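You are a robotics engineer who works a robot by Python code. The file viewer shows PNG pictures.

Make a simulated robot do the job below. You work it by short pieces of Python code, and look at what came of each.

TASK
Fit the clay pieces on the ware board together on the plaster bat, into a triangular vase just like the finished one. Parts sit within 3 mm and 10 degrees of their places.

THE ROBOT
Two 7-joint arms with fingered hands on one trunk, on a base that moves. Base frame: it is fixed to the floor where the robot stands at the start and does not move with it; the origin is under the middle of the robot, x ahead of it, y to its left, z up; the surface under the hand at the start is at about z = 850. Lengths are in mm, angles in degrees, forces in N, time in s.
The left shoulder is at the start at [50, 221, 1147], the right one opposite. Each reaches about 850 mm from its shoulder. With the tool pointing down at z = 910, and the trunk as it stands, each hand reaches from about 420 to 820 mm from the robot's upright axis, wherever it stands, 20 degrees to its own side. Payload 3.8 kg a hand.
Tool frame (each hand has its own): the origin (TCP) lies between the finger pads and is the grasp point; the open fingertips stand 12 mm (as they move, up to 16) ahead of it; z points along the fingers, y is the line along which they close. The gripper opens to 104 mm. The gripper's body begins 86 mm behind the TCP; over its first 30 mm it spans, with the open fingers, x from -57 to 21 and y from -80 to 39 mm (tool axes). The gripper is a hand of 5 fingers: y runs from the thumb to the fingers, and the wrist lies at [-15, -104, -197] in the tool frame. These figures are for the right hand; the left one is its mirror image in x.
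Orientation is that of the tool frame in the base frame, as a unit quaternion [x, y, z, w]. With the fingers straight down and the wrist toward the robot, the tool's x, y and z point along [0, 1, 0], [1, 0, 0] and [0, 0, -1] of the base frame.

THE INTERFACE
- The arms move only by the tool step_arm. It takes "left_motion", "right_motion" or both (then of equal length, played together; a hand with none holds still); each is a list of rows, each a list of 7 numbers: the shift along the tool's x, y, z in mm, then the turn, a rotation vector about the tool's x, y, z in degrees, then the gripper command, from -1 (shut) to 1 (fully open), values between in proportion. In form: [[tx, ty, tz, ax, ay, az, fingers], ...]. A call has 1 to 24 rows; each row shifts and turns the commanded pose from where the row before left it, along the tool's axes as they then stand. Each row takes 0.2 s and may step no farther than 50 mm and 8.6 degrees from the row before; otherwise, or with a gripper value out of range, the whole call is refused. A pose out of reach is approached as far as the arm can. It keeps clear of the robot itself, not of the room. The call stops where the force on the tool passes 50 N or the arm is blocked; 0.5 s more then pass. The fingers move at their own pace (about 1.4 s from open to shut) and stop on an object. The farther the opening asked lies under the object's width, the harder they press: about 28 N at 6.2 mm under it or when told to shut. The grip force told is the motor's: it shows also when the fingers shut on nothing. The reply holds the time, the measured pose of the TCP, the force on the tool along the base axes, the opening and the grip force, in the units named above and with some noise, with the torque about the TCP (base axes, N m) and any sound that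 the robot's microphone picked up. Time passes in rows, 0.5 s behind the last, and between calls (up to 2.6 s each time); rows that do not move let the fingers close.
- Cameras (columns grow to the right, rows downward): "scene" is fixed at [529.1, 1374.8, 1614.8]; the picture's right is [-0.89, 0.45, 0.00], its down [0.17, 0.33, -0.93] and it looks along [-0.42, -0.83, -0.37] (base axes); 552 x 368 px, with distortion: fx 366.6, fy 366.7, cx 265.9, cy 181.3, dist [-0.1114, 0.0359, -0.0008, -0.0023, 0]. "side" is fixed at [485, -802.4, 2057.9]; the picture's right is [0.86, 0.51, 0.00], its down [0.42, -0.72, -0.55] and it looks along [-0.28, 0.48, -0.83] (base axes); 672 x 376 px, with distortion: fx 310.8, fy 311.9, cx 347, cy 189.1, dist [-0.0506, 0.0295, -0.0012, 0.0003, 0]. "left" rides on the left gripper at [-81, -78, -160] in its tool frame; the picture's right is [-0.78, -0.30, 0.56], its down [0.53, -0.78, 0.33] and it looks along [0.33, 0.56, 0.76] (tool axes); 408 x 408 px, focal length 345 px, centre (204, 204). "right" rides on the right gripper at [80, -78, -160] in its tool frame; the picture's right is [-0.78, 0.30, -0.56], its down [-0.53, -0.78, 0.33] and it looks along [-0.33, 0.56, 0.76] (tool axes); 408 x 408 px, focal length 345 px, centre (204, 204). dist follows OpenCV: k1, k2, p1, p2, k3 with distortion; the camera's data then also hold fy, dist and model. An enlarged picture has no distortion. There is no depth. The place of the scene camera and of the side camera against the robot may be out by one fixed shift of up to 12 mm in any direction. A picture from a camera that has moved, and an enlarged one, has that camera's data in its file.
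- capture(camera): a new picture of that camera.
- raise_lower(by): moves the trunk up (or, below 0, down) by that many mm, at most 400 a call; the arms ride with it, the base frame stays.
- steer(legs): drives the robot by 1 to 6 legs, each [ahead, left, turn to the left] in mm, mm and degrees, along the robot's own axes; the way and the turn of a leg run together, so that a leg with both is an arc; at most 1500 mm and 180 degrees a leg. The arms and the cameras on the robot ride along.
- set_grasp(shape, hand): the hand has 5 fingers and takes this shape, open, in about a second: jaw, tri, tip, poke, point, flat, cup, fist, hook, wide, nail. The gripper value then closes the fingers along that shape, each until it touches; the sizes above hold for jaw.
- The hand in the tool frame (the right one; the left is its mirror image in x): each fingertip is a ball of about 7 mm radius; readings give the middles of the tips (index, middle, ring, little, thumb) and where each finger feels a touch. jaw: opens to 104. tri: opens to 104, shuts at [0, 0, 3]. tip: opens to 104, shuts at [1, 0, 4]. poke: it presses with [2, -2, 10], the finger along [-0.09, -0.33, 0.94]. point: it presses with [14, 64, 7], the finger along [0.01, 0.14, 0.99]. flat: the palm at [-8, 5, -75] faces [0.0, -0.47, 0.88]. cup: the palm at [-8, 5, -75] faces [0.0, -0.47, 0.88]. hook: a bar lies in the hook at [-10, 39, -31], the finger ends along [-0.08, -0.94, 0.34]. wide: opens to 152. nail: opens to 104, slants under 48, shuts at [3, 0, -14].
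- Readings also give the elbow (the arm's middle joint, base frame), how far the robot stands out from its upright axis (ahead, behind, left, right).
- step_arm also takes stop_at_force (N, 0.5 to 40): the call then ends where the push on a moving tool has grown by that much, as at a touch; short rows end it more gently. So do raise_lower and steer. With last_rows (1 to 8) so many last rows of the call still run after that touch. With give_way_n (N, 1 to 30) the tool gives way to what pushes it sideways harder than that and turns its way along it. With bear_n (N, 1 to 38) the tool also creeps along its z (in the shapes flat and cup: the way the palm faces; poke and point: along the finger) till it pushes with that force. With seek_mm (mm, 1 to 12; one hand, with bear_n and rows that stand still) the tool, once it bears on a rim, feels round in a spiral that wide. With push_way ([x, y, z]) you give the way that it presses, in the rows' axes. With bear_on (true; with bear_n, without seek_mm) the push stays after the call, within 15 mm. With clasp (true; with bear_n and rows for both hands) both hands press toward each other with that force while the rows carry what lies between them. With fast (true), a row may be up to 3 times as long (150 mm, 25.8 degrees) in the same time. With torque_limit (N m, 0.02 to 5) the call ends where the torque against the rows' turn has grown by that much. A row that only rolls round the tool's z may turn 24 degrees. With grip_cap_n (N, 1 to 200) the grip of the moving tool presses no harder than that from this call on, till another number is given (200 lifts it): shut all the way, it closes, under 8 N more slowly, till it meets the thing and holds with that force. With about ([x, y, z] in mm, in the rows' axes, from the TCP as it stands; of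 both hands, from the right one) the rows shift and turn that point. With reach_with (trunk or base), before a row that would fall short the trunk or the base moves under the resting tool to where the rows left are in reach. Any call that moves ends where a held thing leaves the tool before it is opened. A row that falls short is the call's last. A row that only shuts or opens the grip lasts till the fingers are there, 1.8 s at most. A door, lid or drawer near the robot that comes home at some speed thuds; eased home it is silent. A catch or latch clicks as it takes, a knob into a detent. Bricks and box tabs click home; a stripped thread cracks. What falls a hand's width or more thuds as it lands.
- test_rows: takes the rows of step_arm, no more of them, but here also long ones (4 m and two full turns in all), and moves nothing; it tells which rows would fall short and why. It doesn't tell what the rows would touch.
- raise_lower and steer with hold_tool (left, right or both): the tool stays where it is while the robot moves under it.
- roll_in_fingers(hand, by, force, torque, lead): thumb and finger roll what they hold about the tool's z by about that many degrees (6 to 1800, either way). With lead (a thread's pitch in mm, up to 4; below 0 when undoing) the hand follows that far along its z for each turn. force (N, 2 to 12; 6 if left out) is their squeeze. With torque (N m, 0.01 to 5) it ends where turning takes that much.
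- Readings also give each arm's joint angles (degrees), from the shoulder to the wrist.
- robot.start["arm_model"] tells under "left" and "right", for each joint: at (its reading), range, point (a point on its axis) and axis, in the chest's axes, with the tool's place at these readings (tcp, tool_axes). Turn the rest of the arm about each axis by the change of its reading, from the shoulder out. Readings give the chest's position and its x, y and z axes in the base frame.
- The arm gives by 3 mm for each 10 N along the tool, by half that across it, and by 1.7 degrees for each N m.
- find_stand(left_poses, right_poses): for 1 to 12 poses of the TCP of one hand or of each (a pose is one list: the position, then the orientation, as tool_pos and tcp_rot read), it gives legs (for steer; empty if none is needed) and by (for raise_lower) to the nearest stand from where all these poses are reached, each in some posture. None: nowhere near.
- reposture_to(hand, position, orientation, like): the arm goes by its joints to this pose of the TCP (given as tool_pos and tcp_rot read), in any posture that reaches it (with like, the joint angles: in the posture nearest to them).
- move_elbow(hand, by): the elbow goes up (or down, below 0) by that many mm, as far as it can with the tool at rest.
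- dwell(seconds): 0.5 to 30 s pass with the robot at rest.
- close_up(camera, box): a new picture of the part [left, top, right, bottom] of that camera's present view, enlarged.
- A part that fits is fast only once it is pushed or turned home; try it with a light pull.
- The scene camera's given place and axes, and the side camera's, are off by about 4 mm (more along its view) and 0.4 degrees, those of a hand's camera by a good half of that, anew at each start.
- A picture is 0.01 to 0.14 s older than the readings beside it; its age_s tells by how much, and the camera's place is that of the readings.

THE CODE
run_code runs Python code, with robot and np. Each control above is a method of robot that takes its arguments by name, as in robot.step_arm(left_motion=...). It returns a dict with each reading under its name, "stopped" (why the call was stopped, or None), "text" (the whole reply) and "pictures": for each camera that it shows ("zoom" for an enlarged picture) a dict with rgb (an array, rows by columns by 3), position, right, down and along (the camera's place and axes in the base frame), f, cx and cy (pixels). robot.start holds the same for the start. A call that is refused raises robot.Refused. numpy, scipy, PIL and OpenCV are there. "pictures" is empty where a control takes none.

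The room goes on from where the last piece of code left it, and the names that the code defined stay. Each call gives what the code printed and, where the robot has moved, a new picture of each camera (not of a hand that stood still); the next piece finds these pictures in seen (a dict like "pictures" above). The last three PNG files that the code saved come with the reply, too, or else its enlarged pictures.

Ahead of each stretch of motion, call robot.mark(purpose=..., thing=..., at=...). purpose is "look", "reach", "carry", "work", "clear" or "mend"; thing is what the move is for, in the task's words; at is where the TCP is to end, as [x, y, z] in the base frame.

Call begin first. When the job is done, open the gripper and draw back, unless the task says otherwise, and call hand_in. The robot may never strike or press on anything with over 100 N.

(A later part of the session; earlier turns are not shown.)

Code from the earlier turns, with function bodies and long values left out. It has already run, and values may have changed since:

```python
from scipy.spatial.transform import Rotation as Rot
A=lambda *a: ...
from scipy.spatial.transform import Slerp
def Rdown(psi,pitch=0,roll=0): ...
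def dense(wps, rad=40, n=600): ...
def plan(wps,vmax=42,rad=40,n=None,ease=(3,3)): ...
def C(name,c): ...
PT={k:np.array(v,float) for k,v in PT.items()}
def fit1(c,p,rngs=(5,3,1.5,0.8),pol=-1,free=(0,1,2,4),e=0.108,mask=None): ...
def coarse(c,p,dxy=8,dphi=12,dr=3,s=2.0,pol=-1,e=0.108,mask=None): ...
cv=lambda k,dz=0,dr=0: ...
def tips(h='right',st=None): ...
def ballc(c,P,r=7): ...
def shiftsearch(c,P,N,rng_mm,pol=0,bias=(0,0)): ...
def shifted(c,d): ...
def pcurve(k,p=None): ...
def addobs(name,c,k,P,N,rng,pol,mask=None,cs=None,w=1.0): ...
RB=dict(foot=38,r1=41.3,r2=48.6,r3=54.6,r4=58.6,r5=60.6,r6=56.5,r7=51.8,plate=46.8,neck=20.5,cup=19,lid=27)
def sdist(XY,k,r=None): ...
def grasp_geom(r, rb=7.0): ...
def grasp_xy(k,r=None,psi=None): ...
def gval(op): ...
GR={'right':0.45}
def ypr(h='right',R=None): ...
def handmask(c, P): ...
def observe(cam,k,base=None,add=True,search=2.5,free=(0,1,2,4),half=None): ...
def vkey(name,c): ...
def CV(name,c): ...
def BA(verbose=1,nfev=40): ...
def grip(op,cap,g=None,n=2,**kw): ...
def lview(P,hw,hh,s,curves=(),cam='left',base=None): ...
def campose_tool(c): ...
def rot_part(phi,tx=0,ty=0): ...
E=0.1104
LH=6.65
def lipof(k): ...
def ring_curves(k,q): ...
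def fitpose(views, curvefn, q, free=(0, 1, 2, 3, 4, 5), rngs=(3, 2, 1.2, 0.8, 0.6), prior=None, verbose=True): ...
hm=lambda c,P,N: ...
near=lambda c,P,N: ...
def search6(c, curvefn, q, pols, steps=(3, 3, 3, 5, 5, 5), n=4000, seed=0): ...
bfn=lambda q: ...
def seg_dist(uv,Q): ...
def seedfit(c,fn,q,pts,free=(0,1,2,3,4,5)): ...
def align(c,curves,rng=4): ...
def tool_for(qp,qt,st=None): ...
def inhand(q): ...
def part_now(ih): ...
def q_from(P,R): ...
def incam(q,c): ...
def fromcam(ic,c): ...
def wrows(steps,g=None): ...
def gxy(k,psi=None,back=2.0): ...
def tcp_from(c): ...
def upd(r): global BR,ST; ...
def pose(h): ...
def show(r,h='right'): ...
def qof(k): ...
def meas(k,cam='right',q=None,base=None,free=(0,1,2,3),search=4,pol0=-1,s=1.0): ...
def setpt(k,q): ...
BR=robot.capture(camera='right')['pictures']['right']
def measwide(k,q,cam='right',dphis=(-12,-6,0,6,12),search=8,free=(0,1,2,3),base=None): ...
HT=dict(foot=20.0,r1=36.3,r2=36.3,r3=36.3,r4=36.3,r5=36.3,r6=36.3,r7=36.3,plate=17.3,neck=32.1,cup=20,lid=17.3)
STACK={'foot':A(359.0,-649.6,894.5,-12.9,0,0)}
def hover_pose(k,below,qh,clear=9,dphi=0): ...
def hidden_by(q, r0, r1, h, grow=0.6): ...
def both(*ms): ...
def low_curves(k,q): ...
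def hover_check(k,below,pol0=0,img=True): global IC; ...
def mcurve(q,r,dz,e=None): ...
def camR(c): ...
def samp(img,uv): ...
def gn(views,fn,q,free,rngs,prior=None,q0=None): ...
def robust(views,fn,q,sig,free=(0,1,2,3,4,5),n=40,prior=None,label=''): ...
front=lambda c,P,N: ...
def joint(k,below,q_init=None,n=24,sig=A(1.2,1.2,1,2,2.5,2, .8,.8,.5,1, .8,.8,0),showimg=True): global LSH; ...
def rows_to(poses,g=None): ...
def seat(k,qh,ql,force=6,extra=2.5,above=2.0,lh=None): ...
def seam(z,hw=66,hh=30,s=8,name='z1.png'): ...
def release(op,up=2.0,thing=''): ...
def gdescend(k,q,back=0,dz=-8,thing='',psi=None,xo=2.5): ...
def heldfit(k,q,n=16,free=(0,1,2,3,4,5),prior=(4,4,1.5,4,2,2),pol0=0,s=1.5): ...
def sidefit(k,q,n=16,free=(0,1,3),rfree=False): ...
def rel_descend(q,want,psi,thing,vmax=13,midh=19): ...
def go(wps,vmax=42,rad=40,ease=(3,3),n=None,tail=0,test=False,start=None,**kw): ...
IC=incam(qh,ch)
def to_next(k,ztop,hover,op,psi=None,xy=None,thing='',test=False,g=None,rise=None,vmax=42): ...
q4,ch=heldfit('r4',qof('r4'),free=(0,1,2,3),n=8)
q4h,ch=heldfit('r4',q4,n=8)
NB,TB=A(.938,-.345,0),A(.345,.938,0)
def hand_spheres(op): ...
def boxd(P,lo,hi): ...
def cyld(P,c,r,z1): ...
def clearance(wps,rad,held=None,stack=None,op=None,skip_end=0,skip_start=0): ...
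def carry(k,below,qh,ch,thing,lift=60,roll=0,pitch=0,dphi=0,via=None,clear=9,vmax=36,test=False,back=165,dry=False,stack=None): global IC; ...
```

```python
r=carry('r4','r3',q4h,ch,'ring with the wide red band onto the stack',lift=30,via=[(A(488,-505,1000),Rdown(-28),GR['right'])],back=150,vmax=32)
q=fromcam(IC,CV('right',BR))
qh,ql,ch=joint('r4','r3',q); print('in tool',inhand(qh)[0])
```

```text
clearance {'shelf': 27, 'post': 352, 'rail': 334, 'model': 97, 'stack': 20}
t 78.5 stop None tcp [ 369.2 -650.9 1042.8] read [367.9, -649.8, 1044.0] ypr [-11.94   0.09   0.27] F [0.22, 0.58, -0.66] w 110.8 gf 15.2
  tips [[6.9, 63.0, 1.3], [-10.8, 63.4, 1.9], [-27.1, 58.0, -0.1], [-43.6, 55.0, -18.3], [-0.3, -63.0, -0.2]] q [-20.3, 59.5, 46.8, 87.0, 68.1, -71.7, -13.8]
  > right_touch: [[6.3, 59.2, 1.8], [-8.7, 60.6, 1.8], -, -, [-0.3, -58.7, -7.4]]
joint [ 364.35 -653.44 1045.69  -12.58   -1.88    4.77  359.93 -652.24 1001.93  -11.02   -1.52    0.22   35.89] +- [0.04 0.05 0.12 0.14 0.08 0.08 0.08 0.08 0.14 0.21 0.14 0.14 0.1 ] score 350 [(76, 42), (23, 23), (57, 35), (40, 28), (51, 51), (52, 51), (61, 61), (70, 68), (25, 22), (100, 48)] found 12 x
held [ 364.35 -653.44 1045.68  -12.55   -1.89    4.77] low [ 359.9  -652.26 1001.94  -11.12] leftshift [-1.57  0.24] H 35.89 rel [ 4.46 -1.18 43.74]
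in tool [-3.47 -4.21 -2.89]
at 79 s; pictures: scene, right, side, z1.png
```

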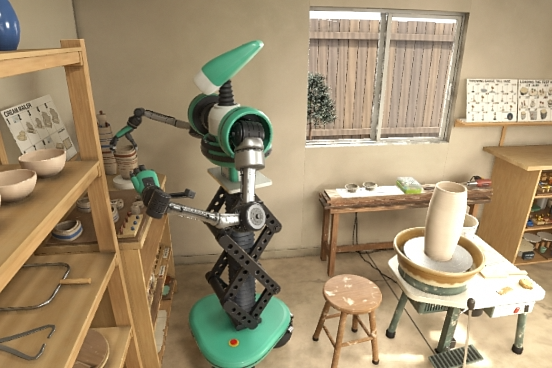

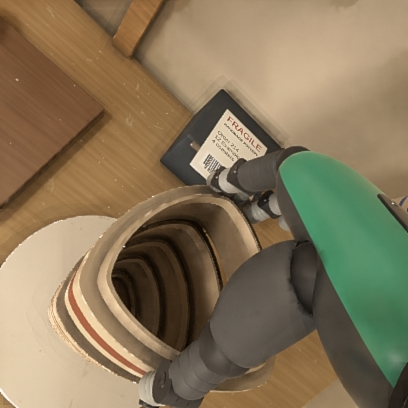

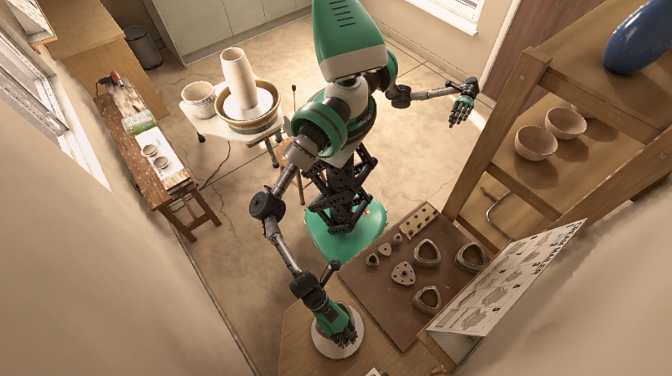

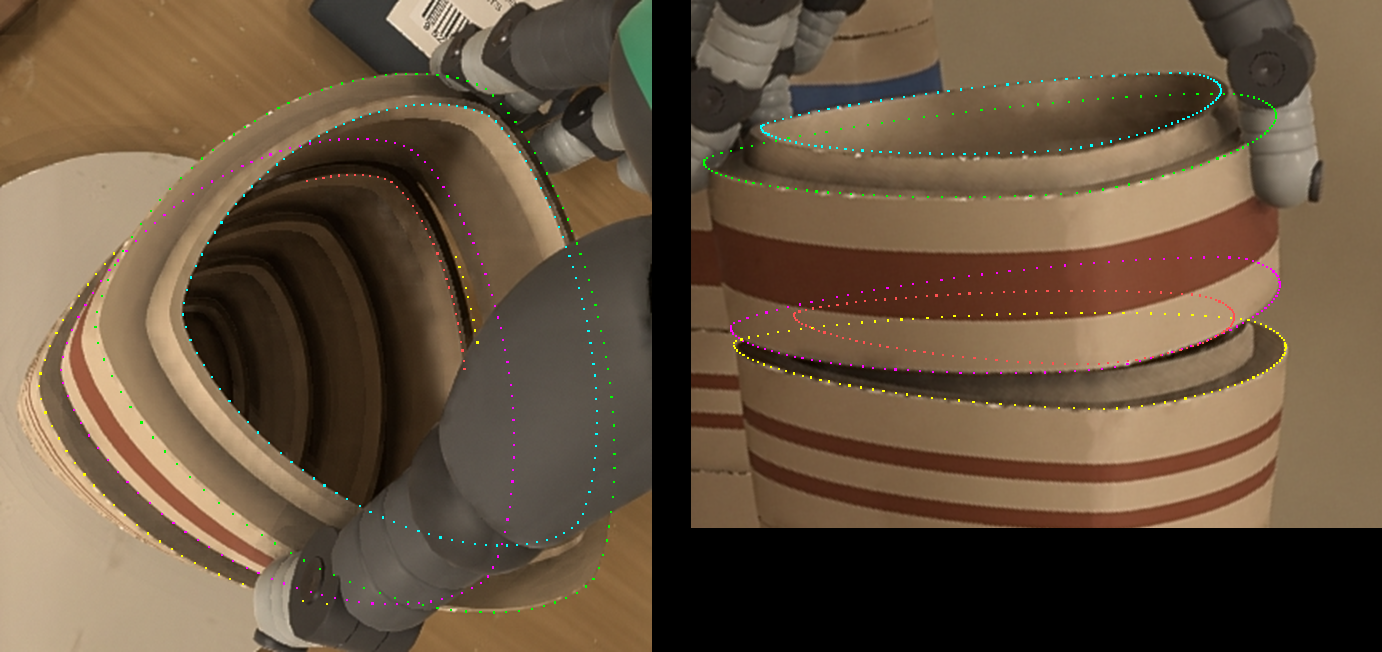

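```python
IC=incam(qh,ch); STACK['r3']=ql
t=A(ql[0],ql[1],ql[2]+HT['r4']+8.6,ql[3],0,0)
r=upd(robot.step_arm(right_motion=rows_to([tool_for(qh,qh+(t-qh)*f) for f in(0.3,0.75,1,1)]))); show(r)
qh,ql,ch=joint('r4','r3',n=10); print('in tool',inhand(qh)[0])
```

```text
t 79.5 stop None tcp [ 363.8 -648.4 1043.7] read [363.6, -649.2, 1044.6] ypr [-10.44  -3.96   3.03] F [0.1, -0.5, -1.2] w 110.4 gf 15.1
  tips [[6.9, 63.0, 1.3], [-10.8, 63.4, 1.9], [-27.1, 58.0, -0.1], [-43.6, 55.0, -18.3], [-0.5, -63.9, -0.7]] q [-20.2, 55.5, 50.1, 87.6, 70.8, -71.0, -18.2]
  > right_touch: [[4.5, 59.2, 1.7], [-8.4, 60.2, 2.1], -, -, [-0.2, -58.2, -6.9]]
joint [ 359.17 -651.35 1045.89  -10.9    -2.65    1.36  360.45 -652.76 1002.2   -11.35   -1.      0.43   35.75] +- [0.07 0.06 0.16 0.18 0.08 0.1  0.13 0.2  0.19 0.43 0.15 0.19 0.12] score 291 [(81, 29), (21, 21), (11, 6), (43, 26), (52, 31), (52, 44), (55, 46), (70, 68), (0, 0), (109, 107)] found 11 x
held [ 358.92 -651.25 1046.04  -10.94   -2.79    1.  ] low [ 359.57 -653.52 1002.09  -11.13] leftshift [-1.8   0.96] H 35.66 rel [-0.65  2.27 43.95]
in tool [-3.54 -4.16 -2.79]
at 79 s; pictures: scene, right, side, z1.png
```

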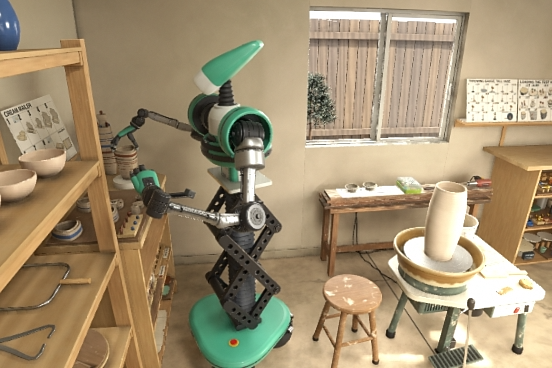

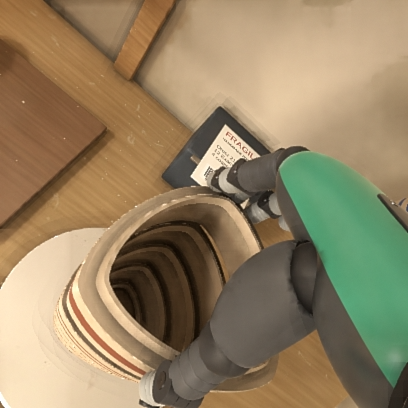

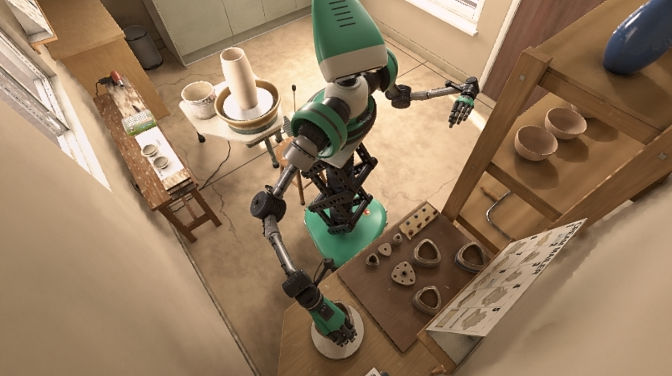

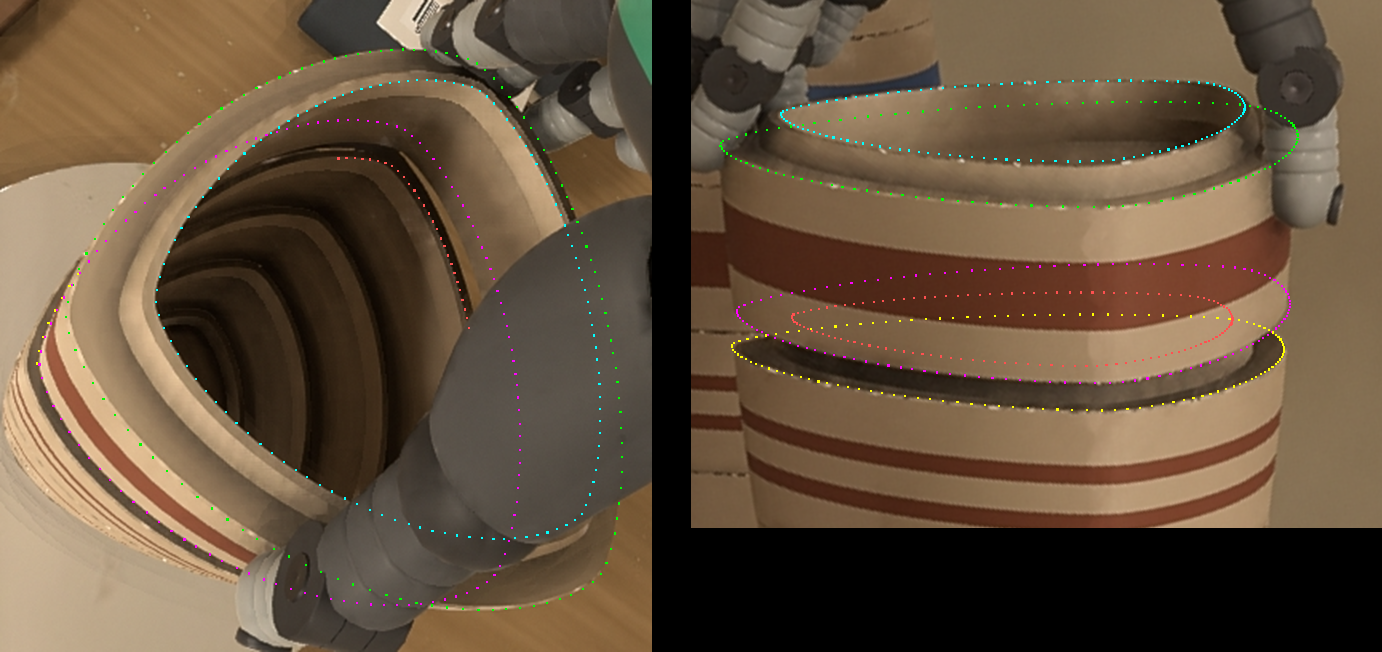

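```python
qh=A(359.05,-651.3,1046.0,-10.9,-2.7,1.2); ql=A(359.8,-653.0,1002.1,-11.2,0,0)
IC=incam(qh,ch); STACK['r3']=ql
r=seat('r4',qh,ql,force=7,extra=4.5)
seam(1005,hw=72,hh=42,s=7)
```

```text
t 81.2 stop stopped in row 5 (right hand): the force on the tool changed by as much as was asked; the commanded pose now lies on the row's line, as far along as the tool got tcp [ 363.9 -649.4 1037.5] read [363.5, -649.6, 1037.9] ypr [-10.92  -4.64   5.81] F [0.3, -0.1, 1.2] w 109.6 gf 15.3
  tips [[6.9, 63.0, 1.3], [-10.8, 63.4, 1.9], [-27.1, 58.0, -0.1], [-43.6, 55.0, -18.3], [-0.5, -63.9, -0.7]] q [-18.9, 54.7, 49.6, 85.4, 72.7, -70.8, -19.3]
  > right_touch: [[4.7, 59.4, 2.1], [-8.8, 60.0, 1.8], -, -, [0.3, -57.9, -6.5]]
  > stopped in row 5 (right hand): the force on the tool changed by as much as was asked; the commanded pose now lies on the row's line, as far along as the tool got
part by rigid grip [ 359.01 -652.38 1039.55  -11.3    -0.1     0.02] above seat 1.75
at 81 s; pictures: scene, right, side, z1.png
```

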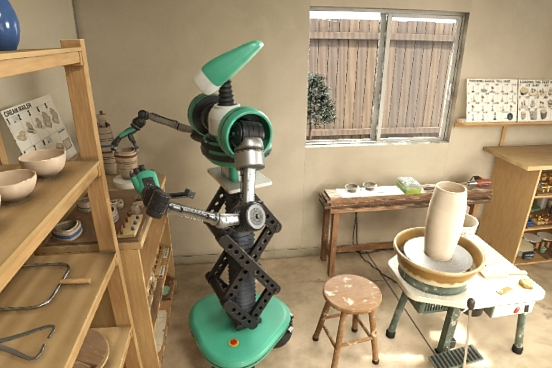

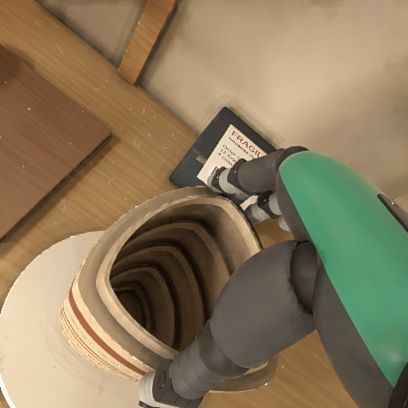

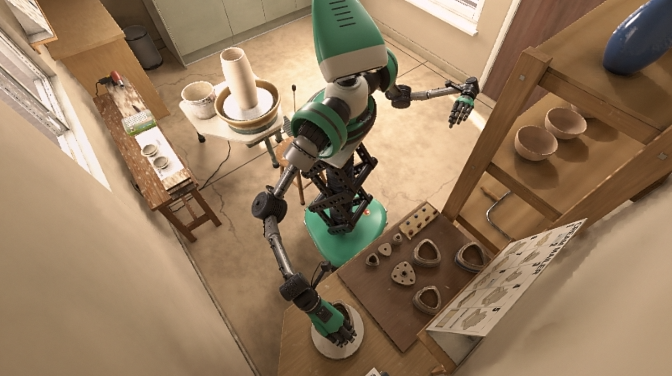

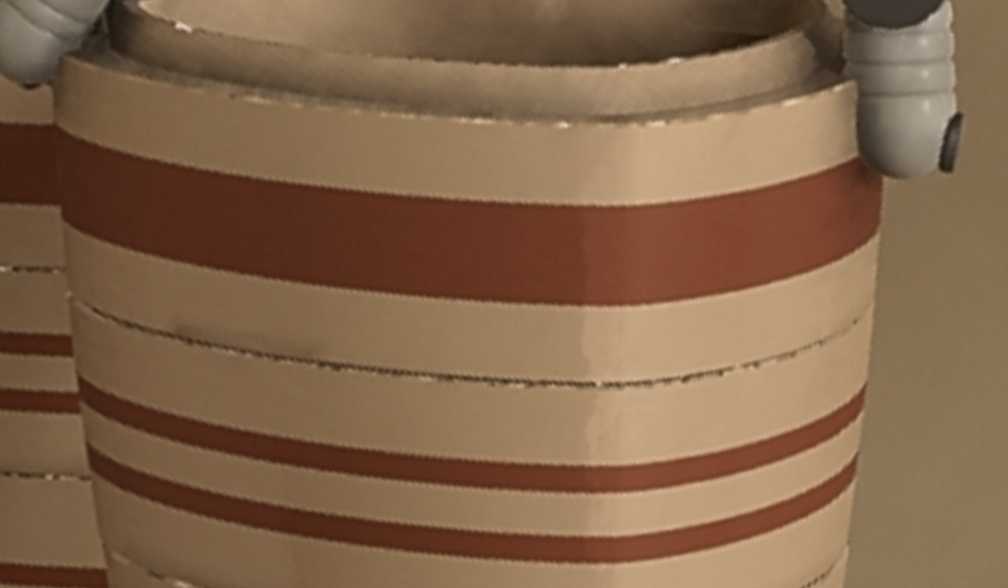

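```python
STACK['r4']=A(359.8,-651.5,1037.8,-11.3,0,0)
r=release(136,1.5,'ring with the wide red band')
def next_wps(ztop,hover,xy,psi,g,via=None,rise=None,pitch=0):
    pt,Rt=pose('right'); Rg=Rdown(psi,pitch)
    zc=ztop+LH+26 if rise is None else rise; d=(xy if via is None else via[:2])-pt[:2]; L=np.linalg.norm(d); d/=L; Lt=np.linalg.norm(xy-pt[:2])
    sl=Slerp([0,1],Rot.from_matrix([Rt,Rg])); f=min(0.7*L,155)
    wps=[(A(pt[0],pt[1],zc+4),Rt,GR['right']),(A(*(pt[:2]+d*f),zc),sl(f/Lt*0.9).as_matrix(),(g+GR['right'])/2)]
    if via is not None: wps.append((via,sl(0.8).as_matrix(),g))
    wps+=[(A(*(xy-Rg[:2,1]*6),hover+28),Rg,g),(A(*xy,hover),Rg,g)]
    return wps,[14]+[50]*(len(wps)-3)+[24]
p=PT['r5']; psi=p[2]+60; Rg=Rdown(psi); xy=p[:2]-(E*p[4]-0.5)*Rg[:2,1]
wps,rad=next_wps(1038,922,xy,psi,gval(132),via=A(590,-290,985))
print(clearance(wps,rad,stack=[(68,1045)],op=132))
rows,_,_=plan([(*pose('right'),GR['right'])]+wps+[(A(*xy,882),Rg,gval(132))],42,rad+[5]); print(len(rows))
print(robot.test_rows(right_motion=rows)['text'])
```

```text
t 83.0 stop None tcp [ 364.6 -650.3 1036.9] read [363.7, -649.3, 1037.3] ypr [-10.83  -4.84   5.83] F [-0.6, 0.8, 0.3] w 136.6 gf 0.1
  tips [[5.9, 73.5, -7.9], [-10.4, 75.9, -6.2], [-28.1, 75.8, -10.2], [-44.1, 70.9, -29.8], [-2.2, -75.5, -8.0]] q [-19.0, 54.6, 49.9, 85.6, 72.6, -70.7, -19.4]
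{'shelf': 7, 'post': 96, 'rail': 75, 'model': 93, 'stack': 19}
20
right hand would fall short: row 20 (row 20: the arm is stretched; short by 7.0 mm and 0.0 degrees; the last pose is in reach with the trunk moved by -100.0 mm; with reach_with the robot looks for a place from which the rows are in reach)
right fingertips at the last pose, as now bent (base frame): [[729.0, -101.0, 890.0], [742.0, -112.0, 888.0], [753.0, -125.0, 892.0], [760.0, -140.0, 912.0], [623.0, -205.0, 891.0]]
at 83 s; pictures: scene, right, side
```

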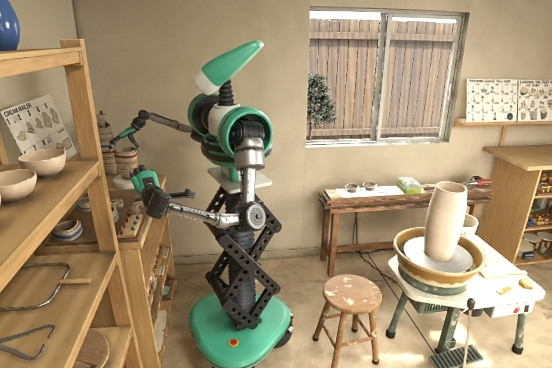

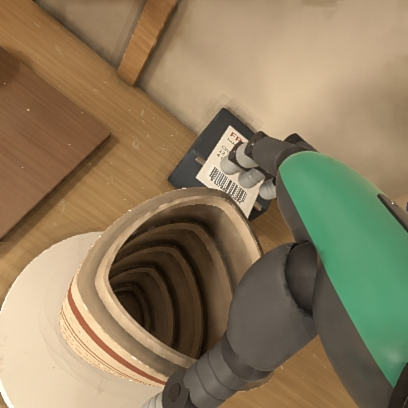

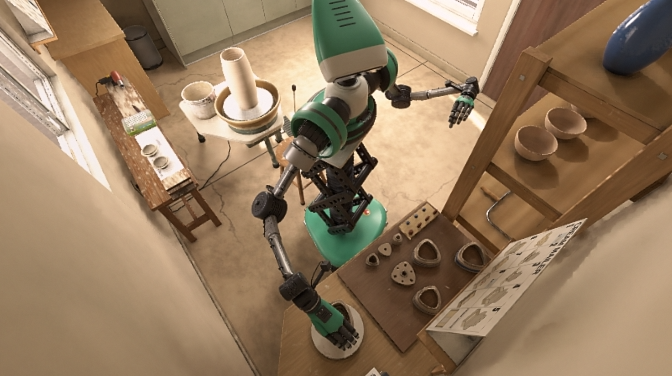

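```python
wps,rad=next_wps(1038,920,xy,psi,gval(132),via=A(595,-280,958)); wps[-2]=(A(*(xy-A(14,22)),932),Rg,gval(132)); rad[-1]=14
print(clearance(wps,rad,stack=[(68,1045)],op=132))
robot.mark(purpose='reach',thing='ring with the wide blue band',at=[*xy,882])
r=go(wps,rad=rad,vmax=42,test=True)
r=upd(robot.raise_lower(by=-60,hold_tool='right')); show(r); print(r['chest position'],r['left_tool_pos'])
BL=robot.capture(camera='left')['pictures']['left']
q5,ch=heldfit('r5',qof('r5'),free=(0,1,2,3),n=8)
```

```text
{'shelf': 17, 'post': 96, 'rail': 84, 'model': 93, 'stack': 19}
t 87.4 stop None tcp [ 675.2 -154.4  919.2] read [675.4, -154.4, 920.5] ypr [41.55  0.09 -0.01] F [0.6, 0.3, 0.1] w 131.6 gf 0.1
  tips [[6.1, 73.2, -5.9], [-11.3, 73.9, -5.3], [-27.3, 74.6, -9.0], [-43.4, 70.1, -29.1], [-0.1, -73.7, -5.9]] q [62.1, 11.6, -36.5, 32.3, 60.0, -56.5, -41.1]
t 89.0 stop None tcp [ 675.9 -154.1  919.9] read [675.0, -154.1, 921.2] ypr [41.52  0.02 -0.06] F [0.1, 1.0, -0.2] w 131.6 gf 0.1
  tips [[6.1, 73.2, -5.9], [-11.3, 73.9, -5.3], [-27.3, 74.6, -9.0], [-43.4, 70.1, -29.1], [-0.1, -73.7, -5.9]] q [62.8, 17.9, -37.1, 49.7, 58.2, -64.9, -30.4]
[-10.7, -0.1, 1226.2] [380.1, 220.6, 1089.4]
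r5 [ 682.15 -150.46  895.91  -19.45    0.      0.  ] +- [0.07 0.05 0.15 0.13] score 105 [(99, 42), (33, 31), (69, 57)] found 9 x
in tool [-1.43  7.12 23.94]
at 89 s; pictures: scene, right, left, side, z1.png
```

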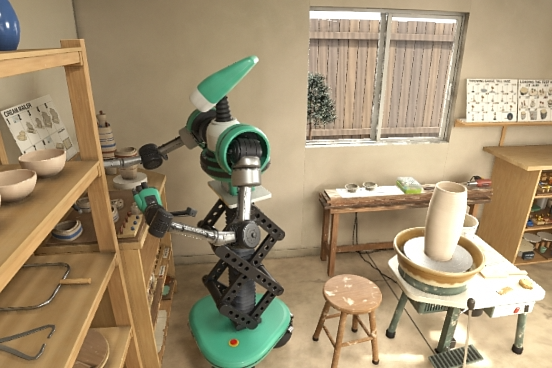

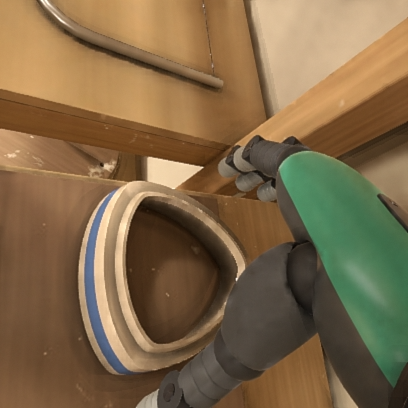

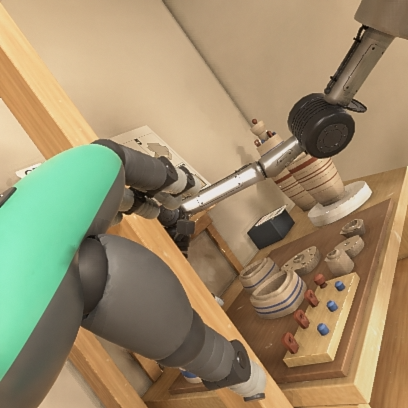

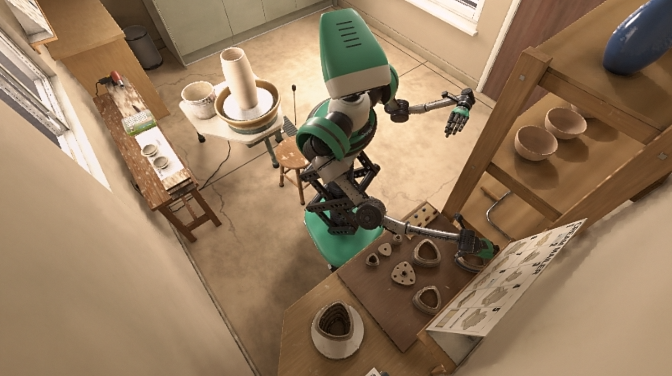

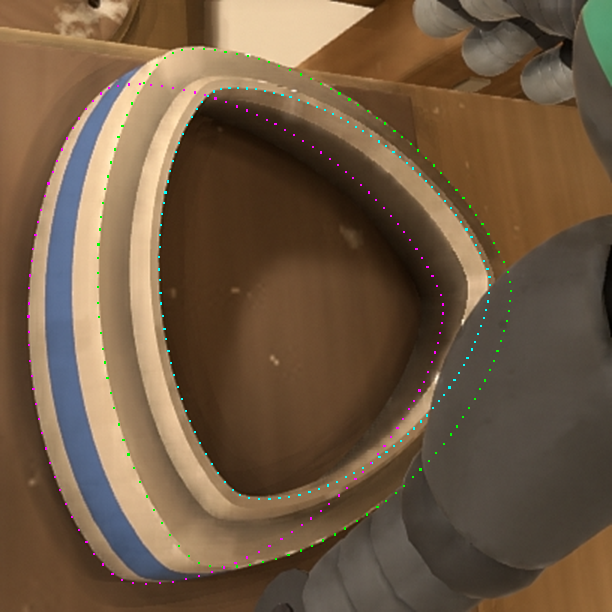

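```python
r=rel_descend(q5,(0.5,6.0,-15),q5[3]+60,'ring with the wide blue band',midh=14)
r=grip(88,14,n=3)
q5h,ch=heldfit('r5',q5,n=10)
```

```text
t 90.4 stop None tcp [ 677.5 -155.6  880.5] read [677.6, -155.1, 881.1] ypr [40.62  0.12 -0.01] F [-0.5, 1.7, 0.1] w 131.6 gf 0.0
  tips [[6.1, 73.2, -5.9], [-11.3, 73.9, -5.3], [-27.3, 74.6, -9.0], [-43.4, 70.1, -29.1], [-0.1, -73.7, -5.9]] q [61.3, 15.9, -36.9, 44.1, 58.1, -60.2, -33.7]
t 92.0 stop None tcp [ 678.  -155.1  883. ] read [677.0, -155.3, 884.1] ypr [40.79 -0.23 -0.04] F [-0.09, -0.09, 1.85] w 108.6 gf 13.5
  tips [[7.2, 64.9, -0.1], [-11.0, 58.6, 4.5], [-28.4, 56.0, 1.4], [-42.9, 52.9, -17.0], [-0.1, -65.0, -1.1]] q [61.3, 16.0, -36.8, 44.3, 58.3, -60.2, -33.9]
  > right_touch: [[7.1, 52.7, -14.1], [-10.7, 54.3, 3.8], [-24.6, 49.2, 1.2], -, [2.2, -58.1, -8.5]]
r5 [ 680.25 -150.52  895.1   -20.61    1.44   -0.49] +- [0.14 0.08 0.29 0.2  0.25 0.1 ] score 110 [(70, 59), (32, 24), (55, 55)] found 1 x
in tool [  2.     4.7  -12.11]
at 92 s; pictures: scene, right, side, z1.png
```

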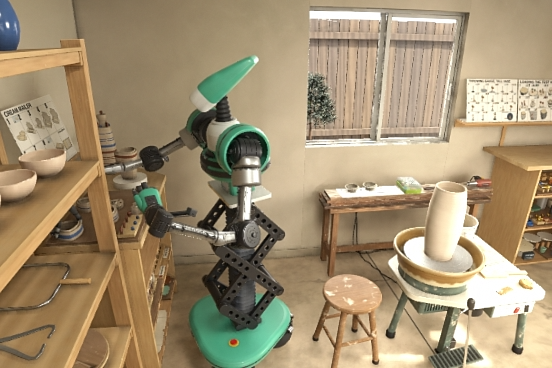

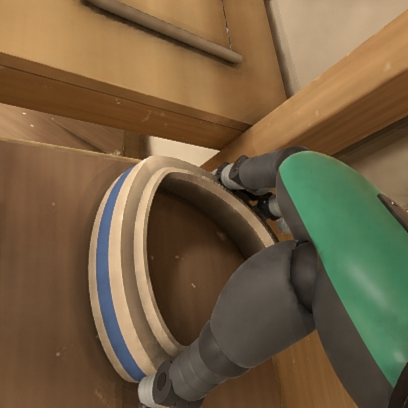

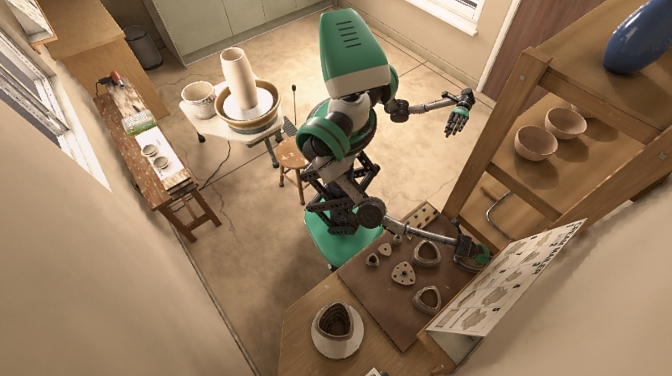

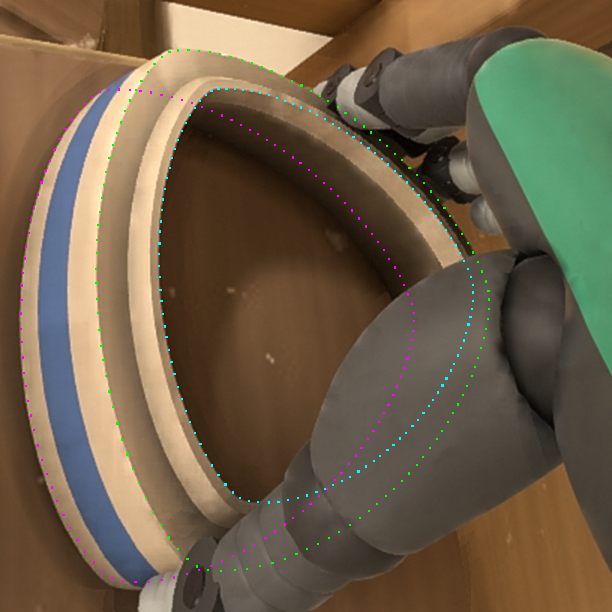

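```python
robot.mark(purpose='carry',thing='ring with the wide blue band onto the stack',at=[362,-644,1061])
pt,Rt=pose('right'); IC=incam(q5h,ch)
r=go([(pt+A(-2,-2,14),Rt,GR['right'])],vmax=7,ease=(2,2),tail=2)
q5h,ch=heldfit('r5',fromcam(IC,CV('right',BR)),n=14,prior=(4,4,3,4,3,3))
```

```text
t 93.3 stop None tcp [ 676.4 -157.6  893.5] read [676.3, -158.3, 894.3] ypr [40.65  0.18 -0.07] F [-0.48, -0.55, -1.67] w 108.8 gf 13.7
  tips [[7.2, 64.9, -0.1], [-11.0, 58.6, 4.5], [-27.5, 56.4, -0.4], [-42.9, 52.9, -17.0], [-0.1, -65.0, -1.1]] q [61.2, 17.2, -36.7, 47.3, 57.8, -62.1, -31.9]
  > right_touch: [[6.8, 52.6, -14.5], [-10.2, 54.1, 3.5], [-25.7, 49.9, 0.7], -, [1.9, -57.9, -9.2]]
r5 [ 677.59 -152.97  906.62  -21.69   -0.83   -0.31] +- [0.11 0.08 0.23 0.17 0.2  0.09] score 97 [(74, 38), (32, 32), (56, 56)] found 17 x
in tool [  2.7    3.86 -13.18]
at 93 s; pictures: scene, right, side, z1.png
```

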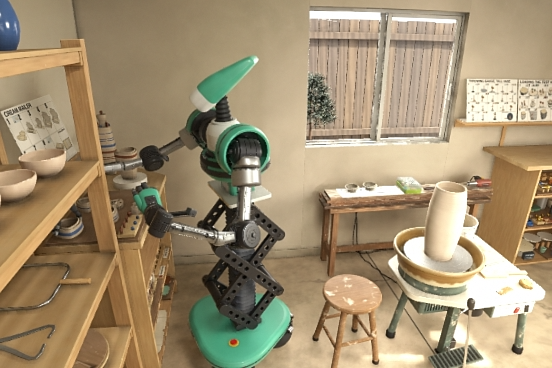

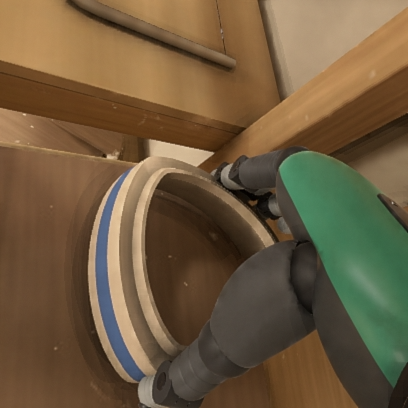

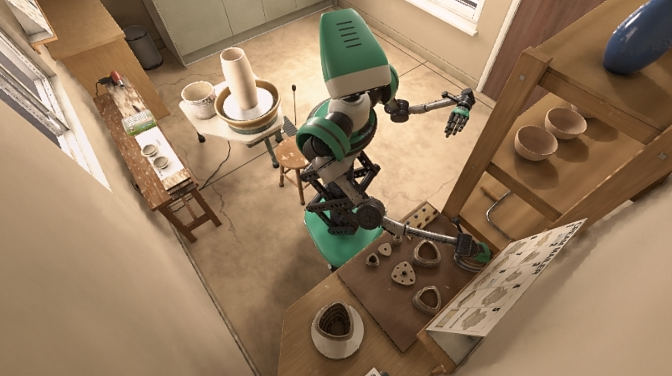

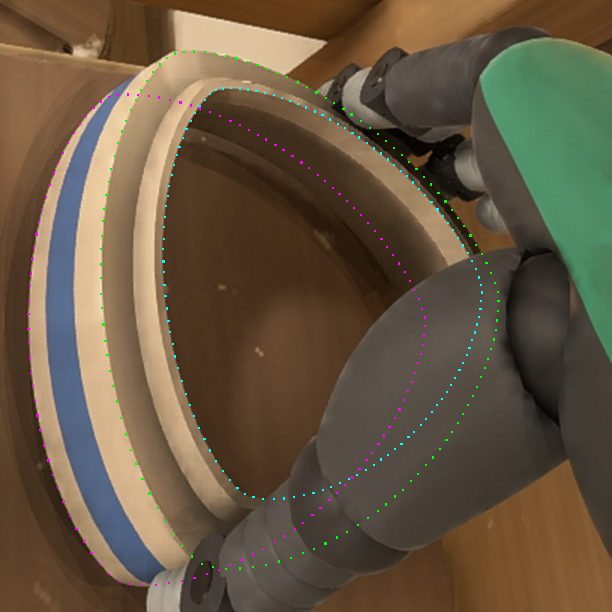

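```python
q5h[3]+=120
via=[(A(585,-240,975),Rdown(18),GR['right'])]
carry('r5','r4',q5h,ch,'',lift=40,via=via,dry=True,clear=11)
r=carry('r5','r4',q5h,ch,'ring with the wide blue band onto the stack',lift=40,via=via,test=True,clear=11)
q=fromcam(IC,CV('right',BR))
qh,ql,ch=joint('r5','r4',q); print('in tool',inhand(qh)[0])
```

```text
clearance {'shelf': 18, 'post': 98, 'rail': 85, 'model': 105, 'stack': 26}
clearance {'shelf': 18, 'post': 98, 'rail': 85, 'model': 105, 'stack': 26}
t 98.3 stop None tcp [ 355.5 -647.7 1078.2] read [356.4, -647.3, 1079.1] ypr [-69.16   0.24   0.13] F [-0.09, -0.22, -2.19] w 108.3 gf 13.7
  tips [[6.0, 65.0, 0.1], [-11.4, 58.9, 3.3], [-26.6, 54.5, 1.0], [-42.9, 52.9, -17.0], [0.1, -65.1, -1.3]] q [-4.2, 61.6, 42.2, 102.2, 32.1, -102.2, 47.0]
  > right_touch: [[6.7, 53.0, -12.4], [-10.3, 55.0, 4.3], [-24.5, 50.0, 0.8], -, [1.8, -57.7, -7.4]]
joint [ 359.81 -651.56 1089.79  -12.84    0.98    0.76  357.91 -652.6  1037.67  -11.4    -2.42   -0.13   35.63] +- [0.06 0.09 0.15 0.16 0.07 0.08 0.08 0.09 0.15 0.2  0.21 0.17 0.1 ] score 373 [(76, 52), (32, 30), (69, 50), (49, 34), (43, 33), (65, 54), (55, 48), (65, 38), (62, 61), (112, 98)] found 19 x
held [ 359.61 -651.23 1090.14  -12.41    0.96    0.81] low [ 357.87 -652.58 1037.75  -11.51] leftshift [-2.08  0.06] H 35.65 rel [ 1.75  1.35 52.39]
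in tool [  2.63   4.67 -11.95]
at 98 s; pictures: scene, right, side, z1.png
```

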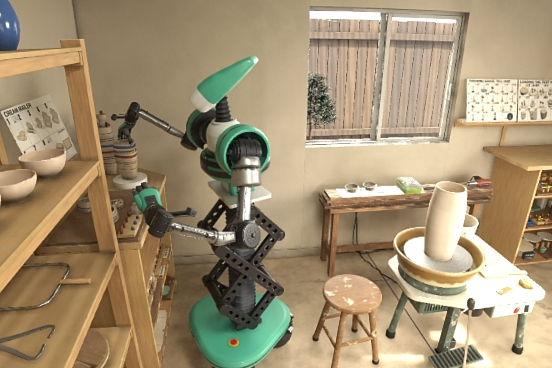

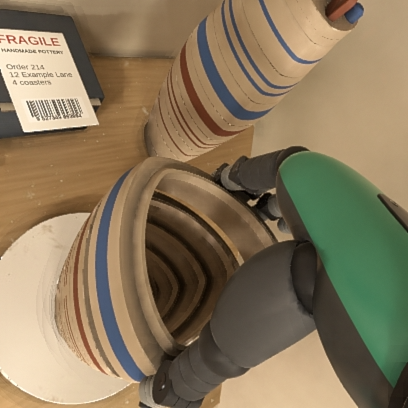

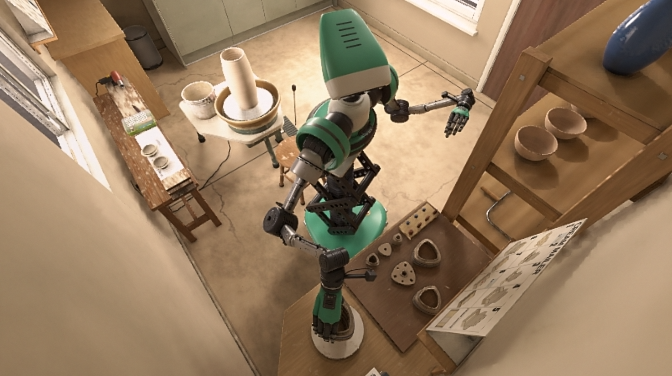

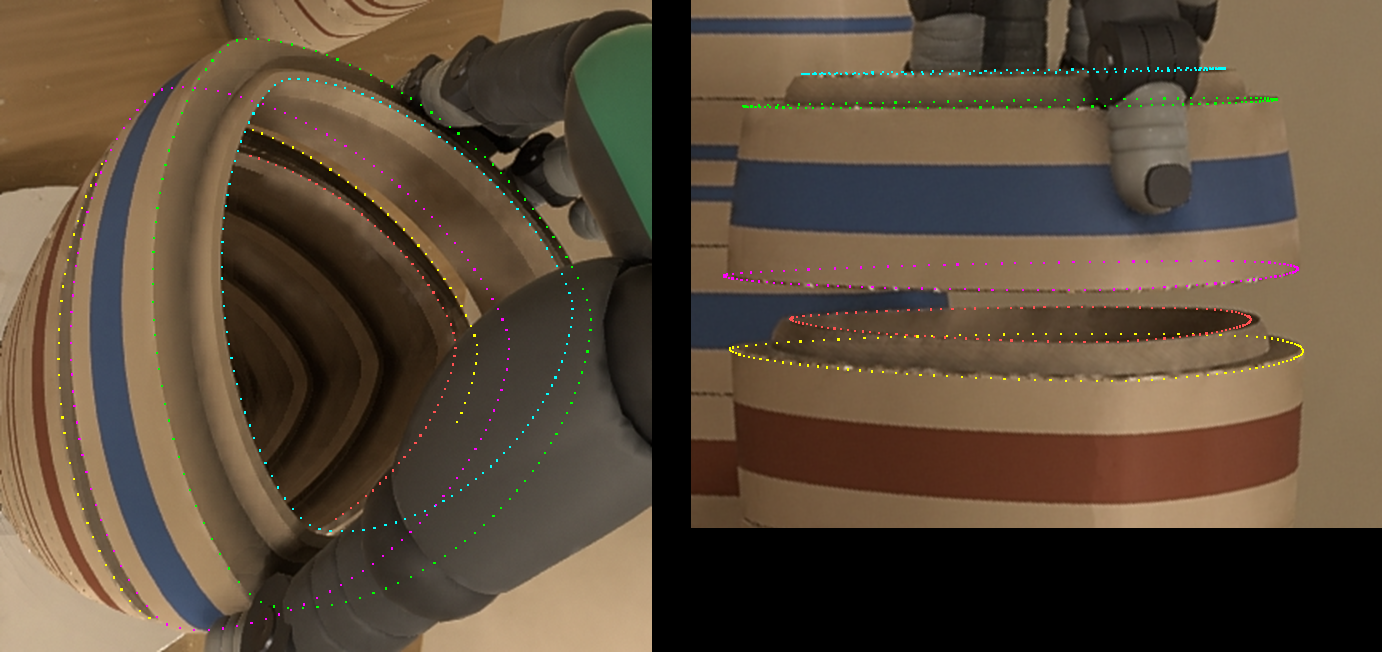

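```python
IC=incam(qh,ch); STACK['r4']=ql
r=seat('r5',qh,ql,force=6,extra=4)
seam(1035,hw=72,hh=42,s=7)
```

```text
t 100.5 stop stopped in row 7 (right hand): the force on the tool changed by as much as was asked; the commanded pose now lies on the row's line, as far along as the tool got tcp [ 353.3 -649.6 1062.1] read [353.1, -649.2, 1061.5] ypr [-68.35  -1.09   0.51] F [0.5, 0.2, -0.6] w 108.0 gf 13.8
  tips [[5.6, 64.2, 0.8], [-11.4, 58.9, 3.3], [-26.6, 54.5, 1.0], [-42.9, 52.9, -17.0], [0.4, -65.2, -1.1]] q [-6.0, 58.5, 43.3, 103.7, 29.9, -99.6, 46.0]
  > right_touch: [[6.4, 53.4, -11.6], [-10.2, 53.1, 3.8], [-25.2, 50.5, 1.7], -, [1.9, -58.8, -8.5]]
  > stopped in row 7 (right hand): the force on the tool changed by as much as was asked; the commanded pose now lies on the row's line, as far along as the tool got
part by rigid grip [ 357.26 -652.75 1074.17  -11.61   -0.14   -0.02] above seat 0.73
at 100 s; pictures: scene, right, side, z1.png
```

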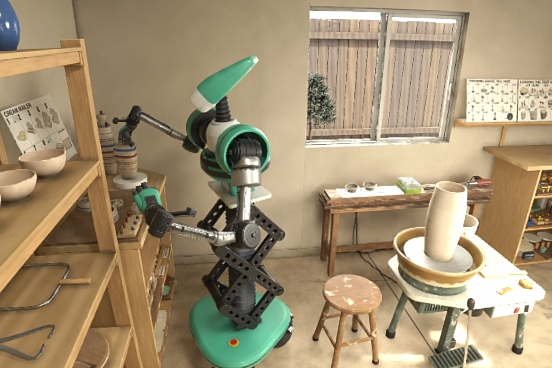

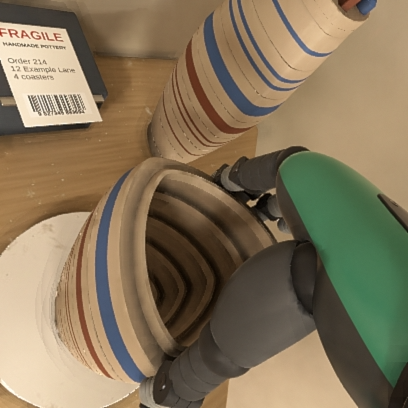

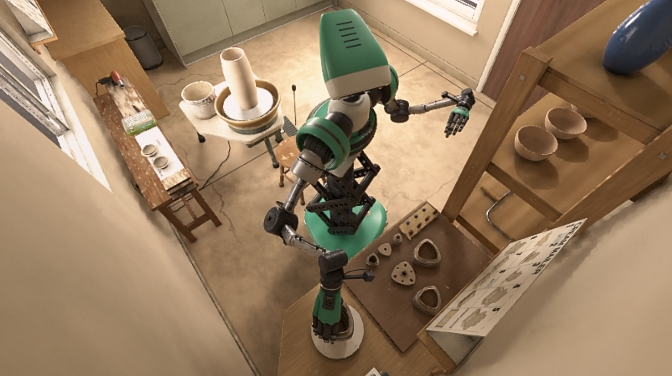

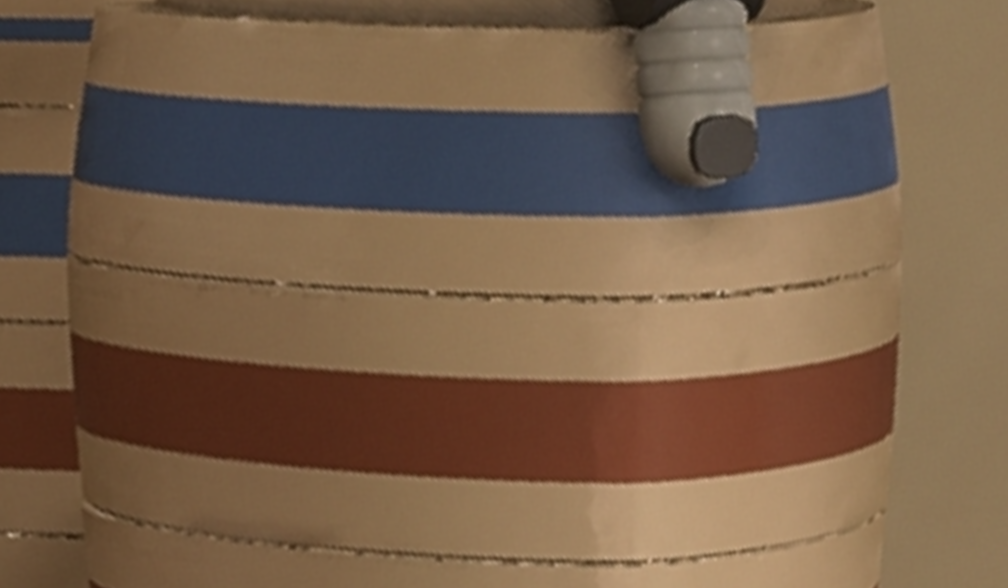

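```python
STACK['r5']=A(358.5,-651.8,1073.6,-11.6,0,0)
r=release(134,0.5,'ring with the wide blue band')
r=upd(robot.raise_lower(by=60)); show(r); print(r['chest position'],r['left_tool_pos'])
BL=robot.capture(camera='left')['pictures']['left']
x6,i6=sidefit('r6',qof('r6'),n=6); setpt('r6',x6)
def fxy(k,psi,op):
    p=PT[k]; R=Rdown(psi); xy=p[:2]-(E*p[4]-0.3)*R[:2,1]
    F=np.array([[6,op/2+7],[-11,op/2+7.3],[-27.5,op/2+8],[-43,op/2+5.5],[0,-op/2-7]]); return xy,xy+F@R[:2,:2].T
psi=PT['r6'][2]-60; xy,XY=fxy('r6',psi,122); print('plate',sdist(XY,'plate'),'r7',sdist(XY,'r7'))
pt,Rt=pose('right'); Rg=Rdown(psi); d=(xy-pt[:2])/np.linalg.norm(xy-pt[:2]); g=gval(122)
wps=[(A(*(pt[:2]+d*175),pt[2]-4),Rt,GR['right']),(A(*(xy-d*8),955),Rg,g),(A(*xy,922),Rg,g)]; rad=[50,28]
print(clearance(wps,rad,stack=[(68,1081)],op=134))
```

```text
t 102.4 stop None tcp [ 353.4 -650.7 1063. ] read [353.4, -649.3, 1061.1] ypr [-68.26  -1.26   0.36] F [-0.1, -0.7, -0.6] w 134.1 gf 0.1
  tips [[5.4, 72.9, -6.5], [-11.6, 74.4, -5.6], [-27.5, 74.8, -8.7], [-43.2, 68.0, -28.4], [-0.1, -75.1, -6.5]] q [-6.1, 58.4, 43.2, 103.8, 29.7, -99.5, 46.0]
t 103.7 stop None tcp [ 354.2 -650.3 1121.6] read [353.6, -650.1, 1120.4] ypr [-68.32  -1.19   0.4 ] F [-0.5, -0.9, 0.2] w 134.9 gf 0.0
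  tips [[5.4, 72.9, -6.5], [-11.6, 74.4, -5.6], [-27.5, 74.8, -8.7], [-43.2, 69.1, -28.2], [-0.1, -75.1, -6.5]] q [11.8, 45.8, 37.9, 101.9, 12.1, -104.1, 32.1]
[-22.4, -0.7, 1286.8] [380.3, 219.5, 1148.5]
r6 [ 517.18 -226.69  896.61   -5.92    0.      0.     51.44] +- [0.08 0.08 0.28] score 155 [(117, 117), (118, 118)] found 8 x
plate [ 57.38  41.31  25.8   13.03 139.3 ] r7 [ 66.7   69.47  73.66  81.91 202.67]
{'shelf': 119, 'post': 68, 'rail': 61, 'model': 94, 'stack': 37}
at 104 s; pictures: scene, right, left, side, 287_zoom.png
```

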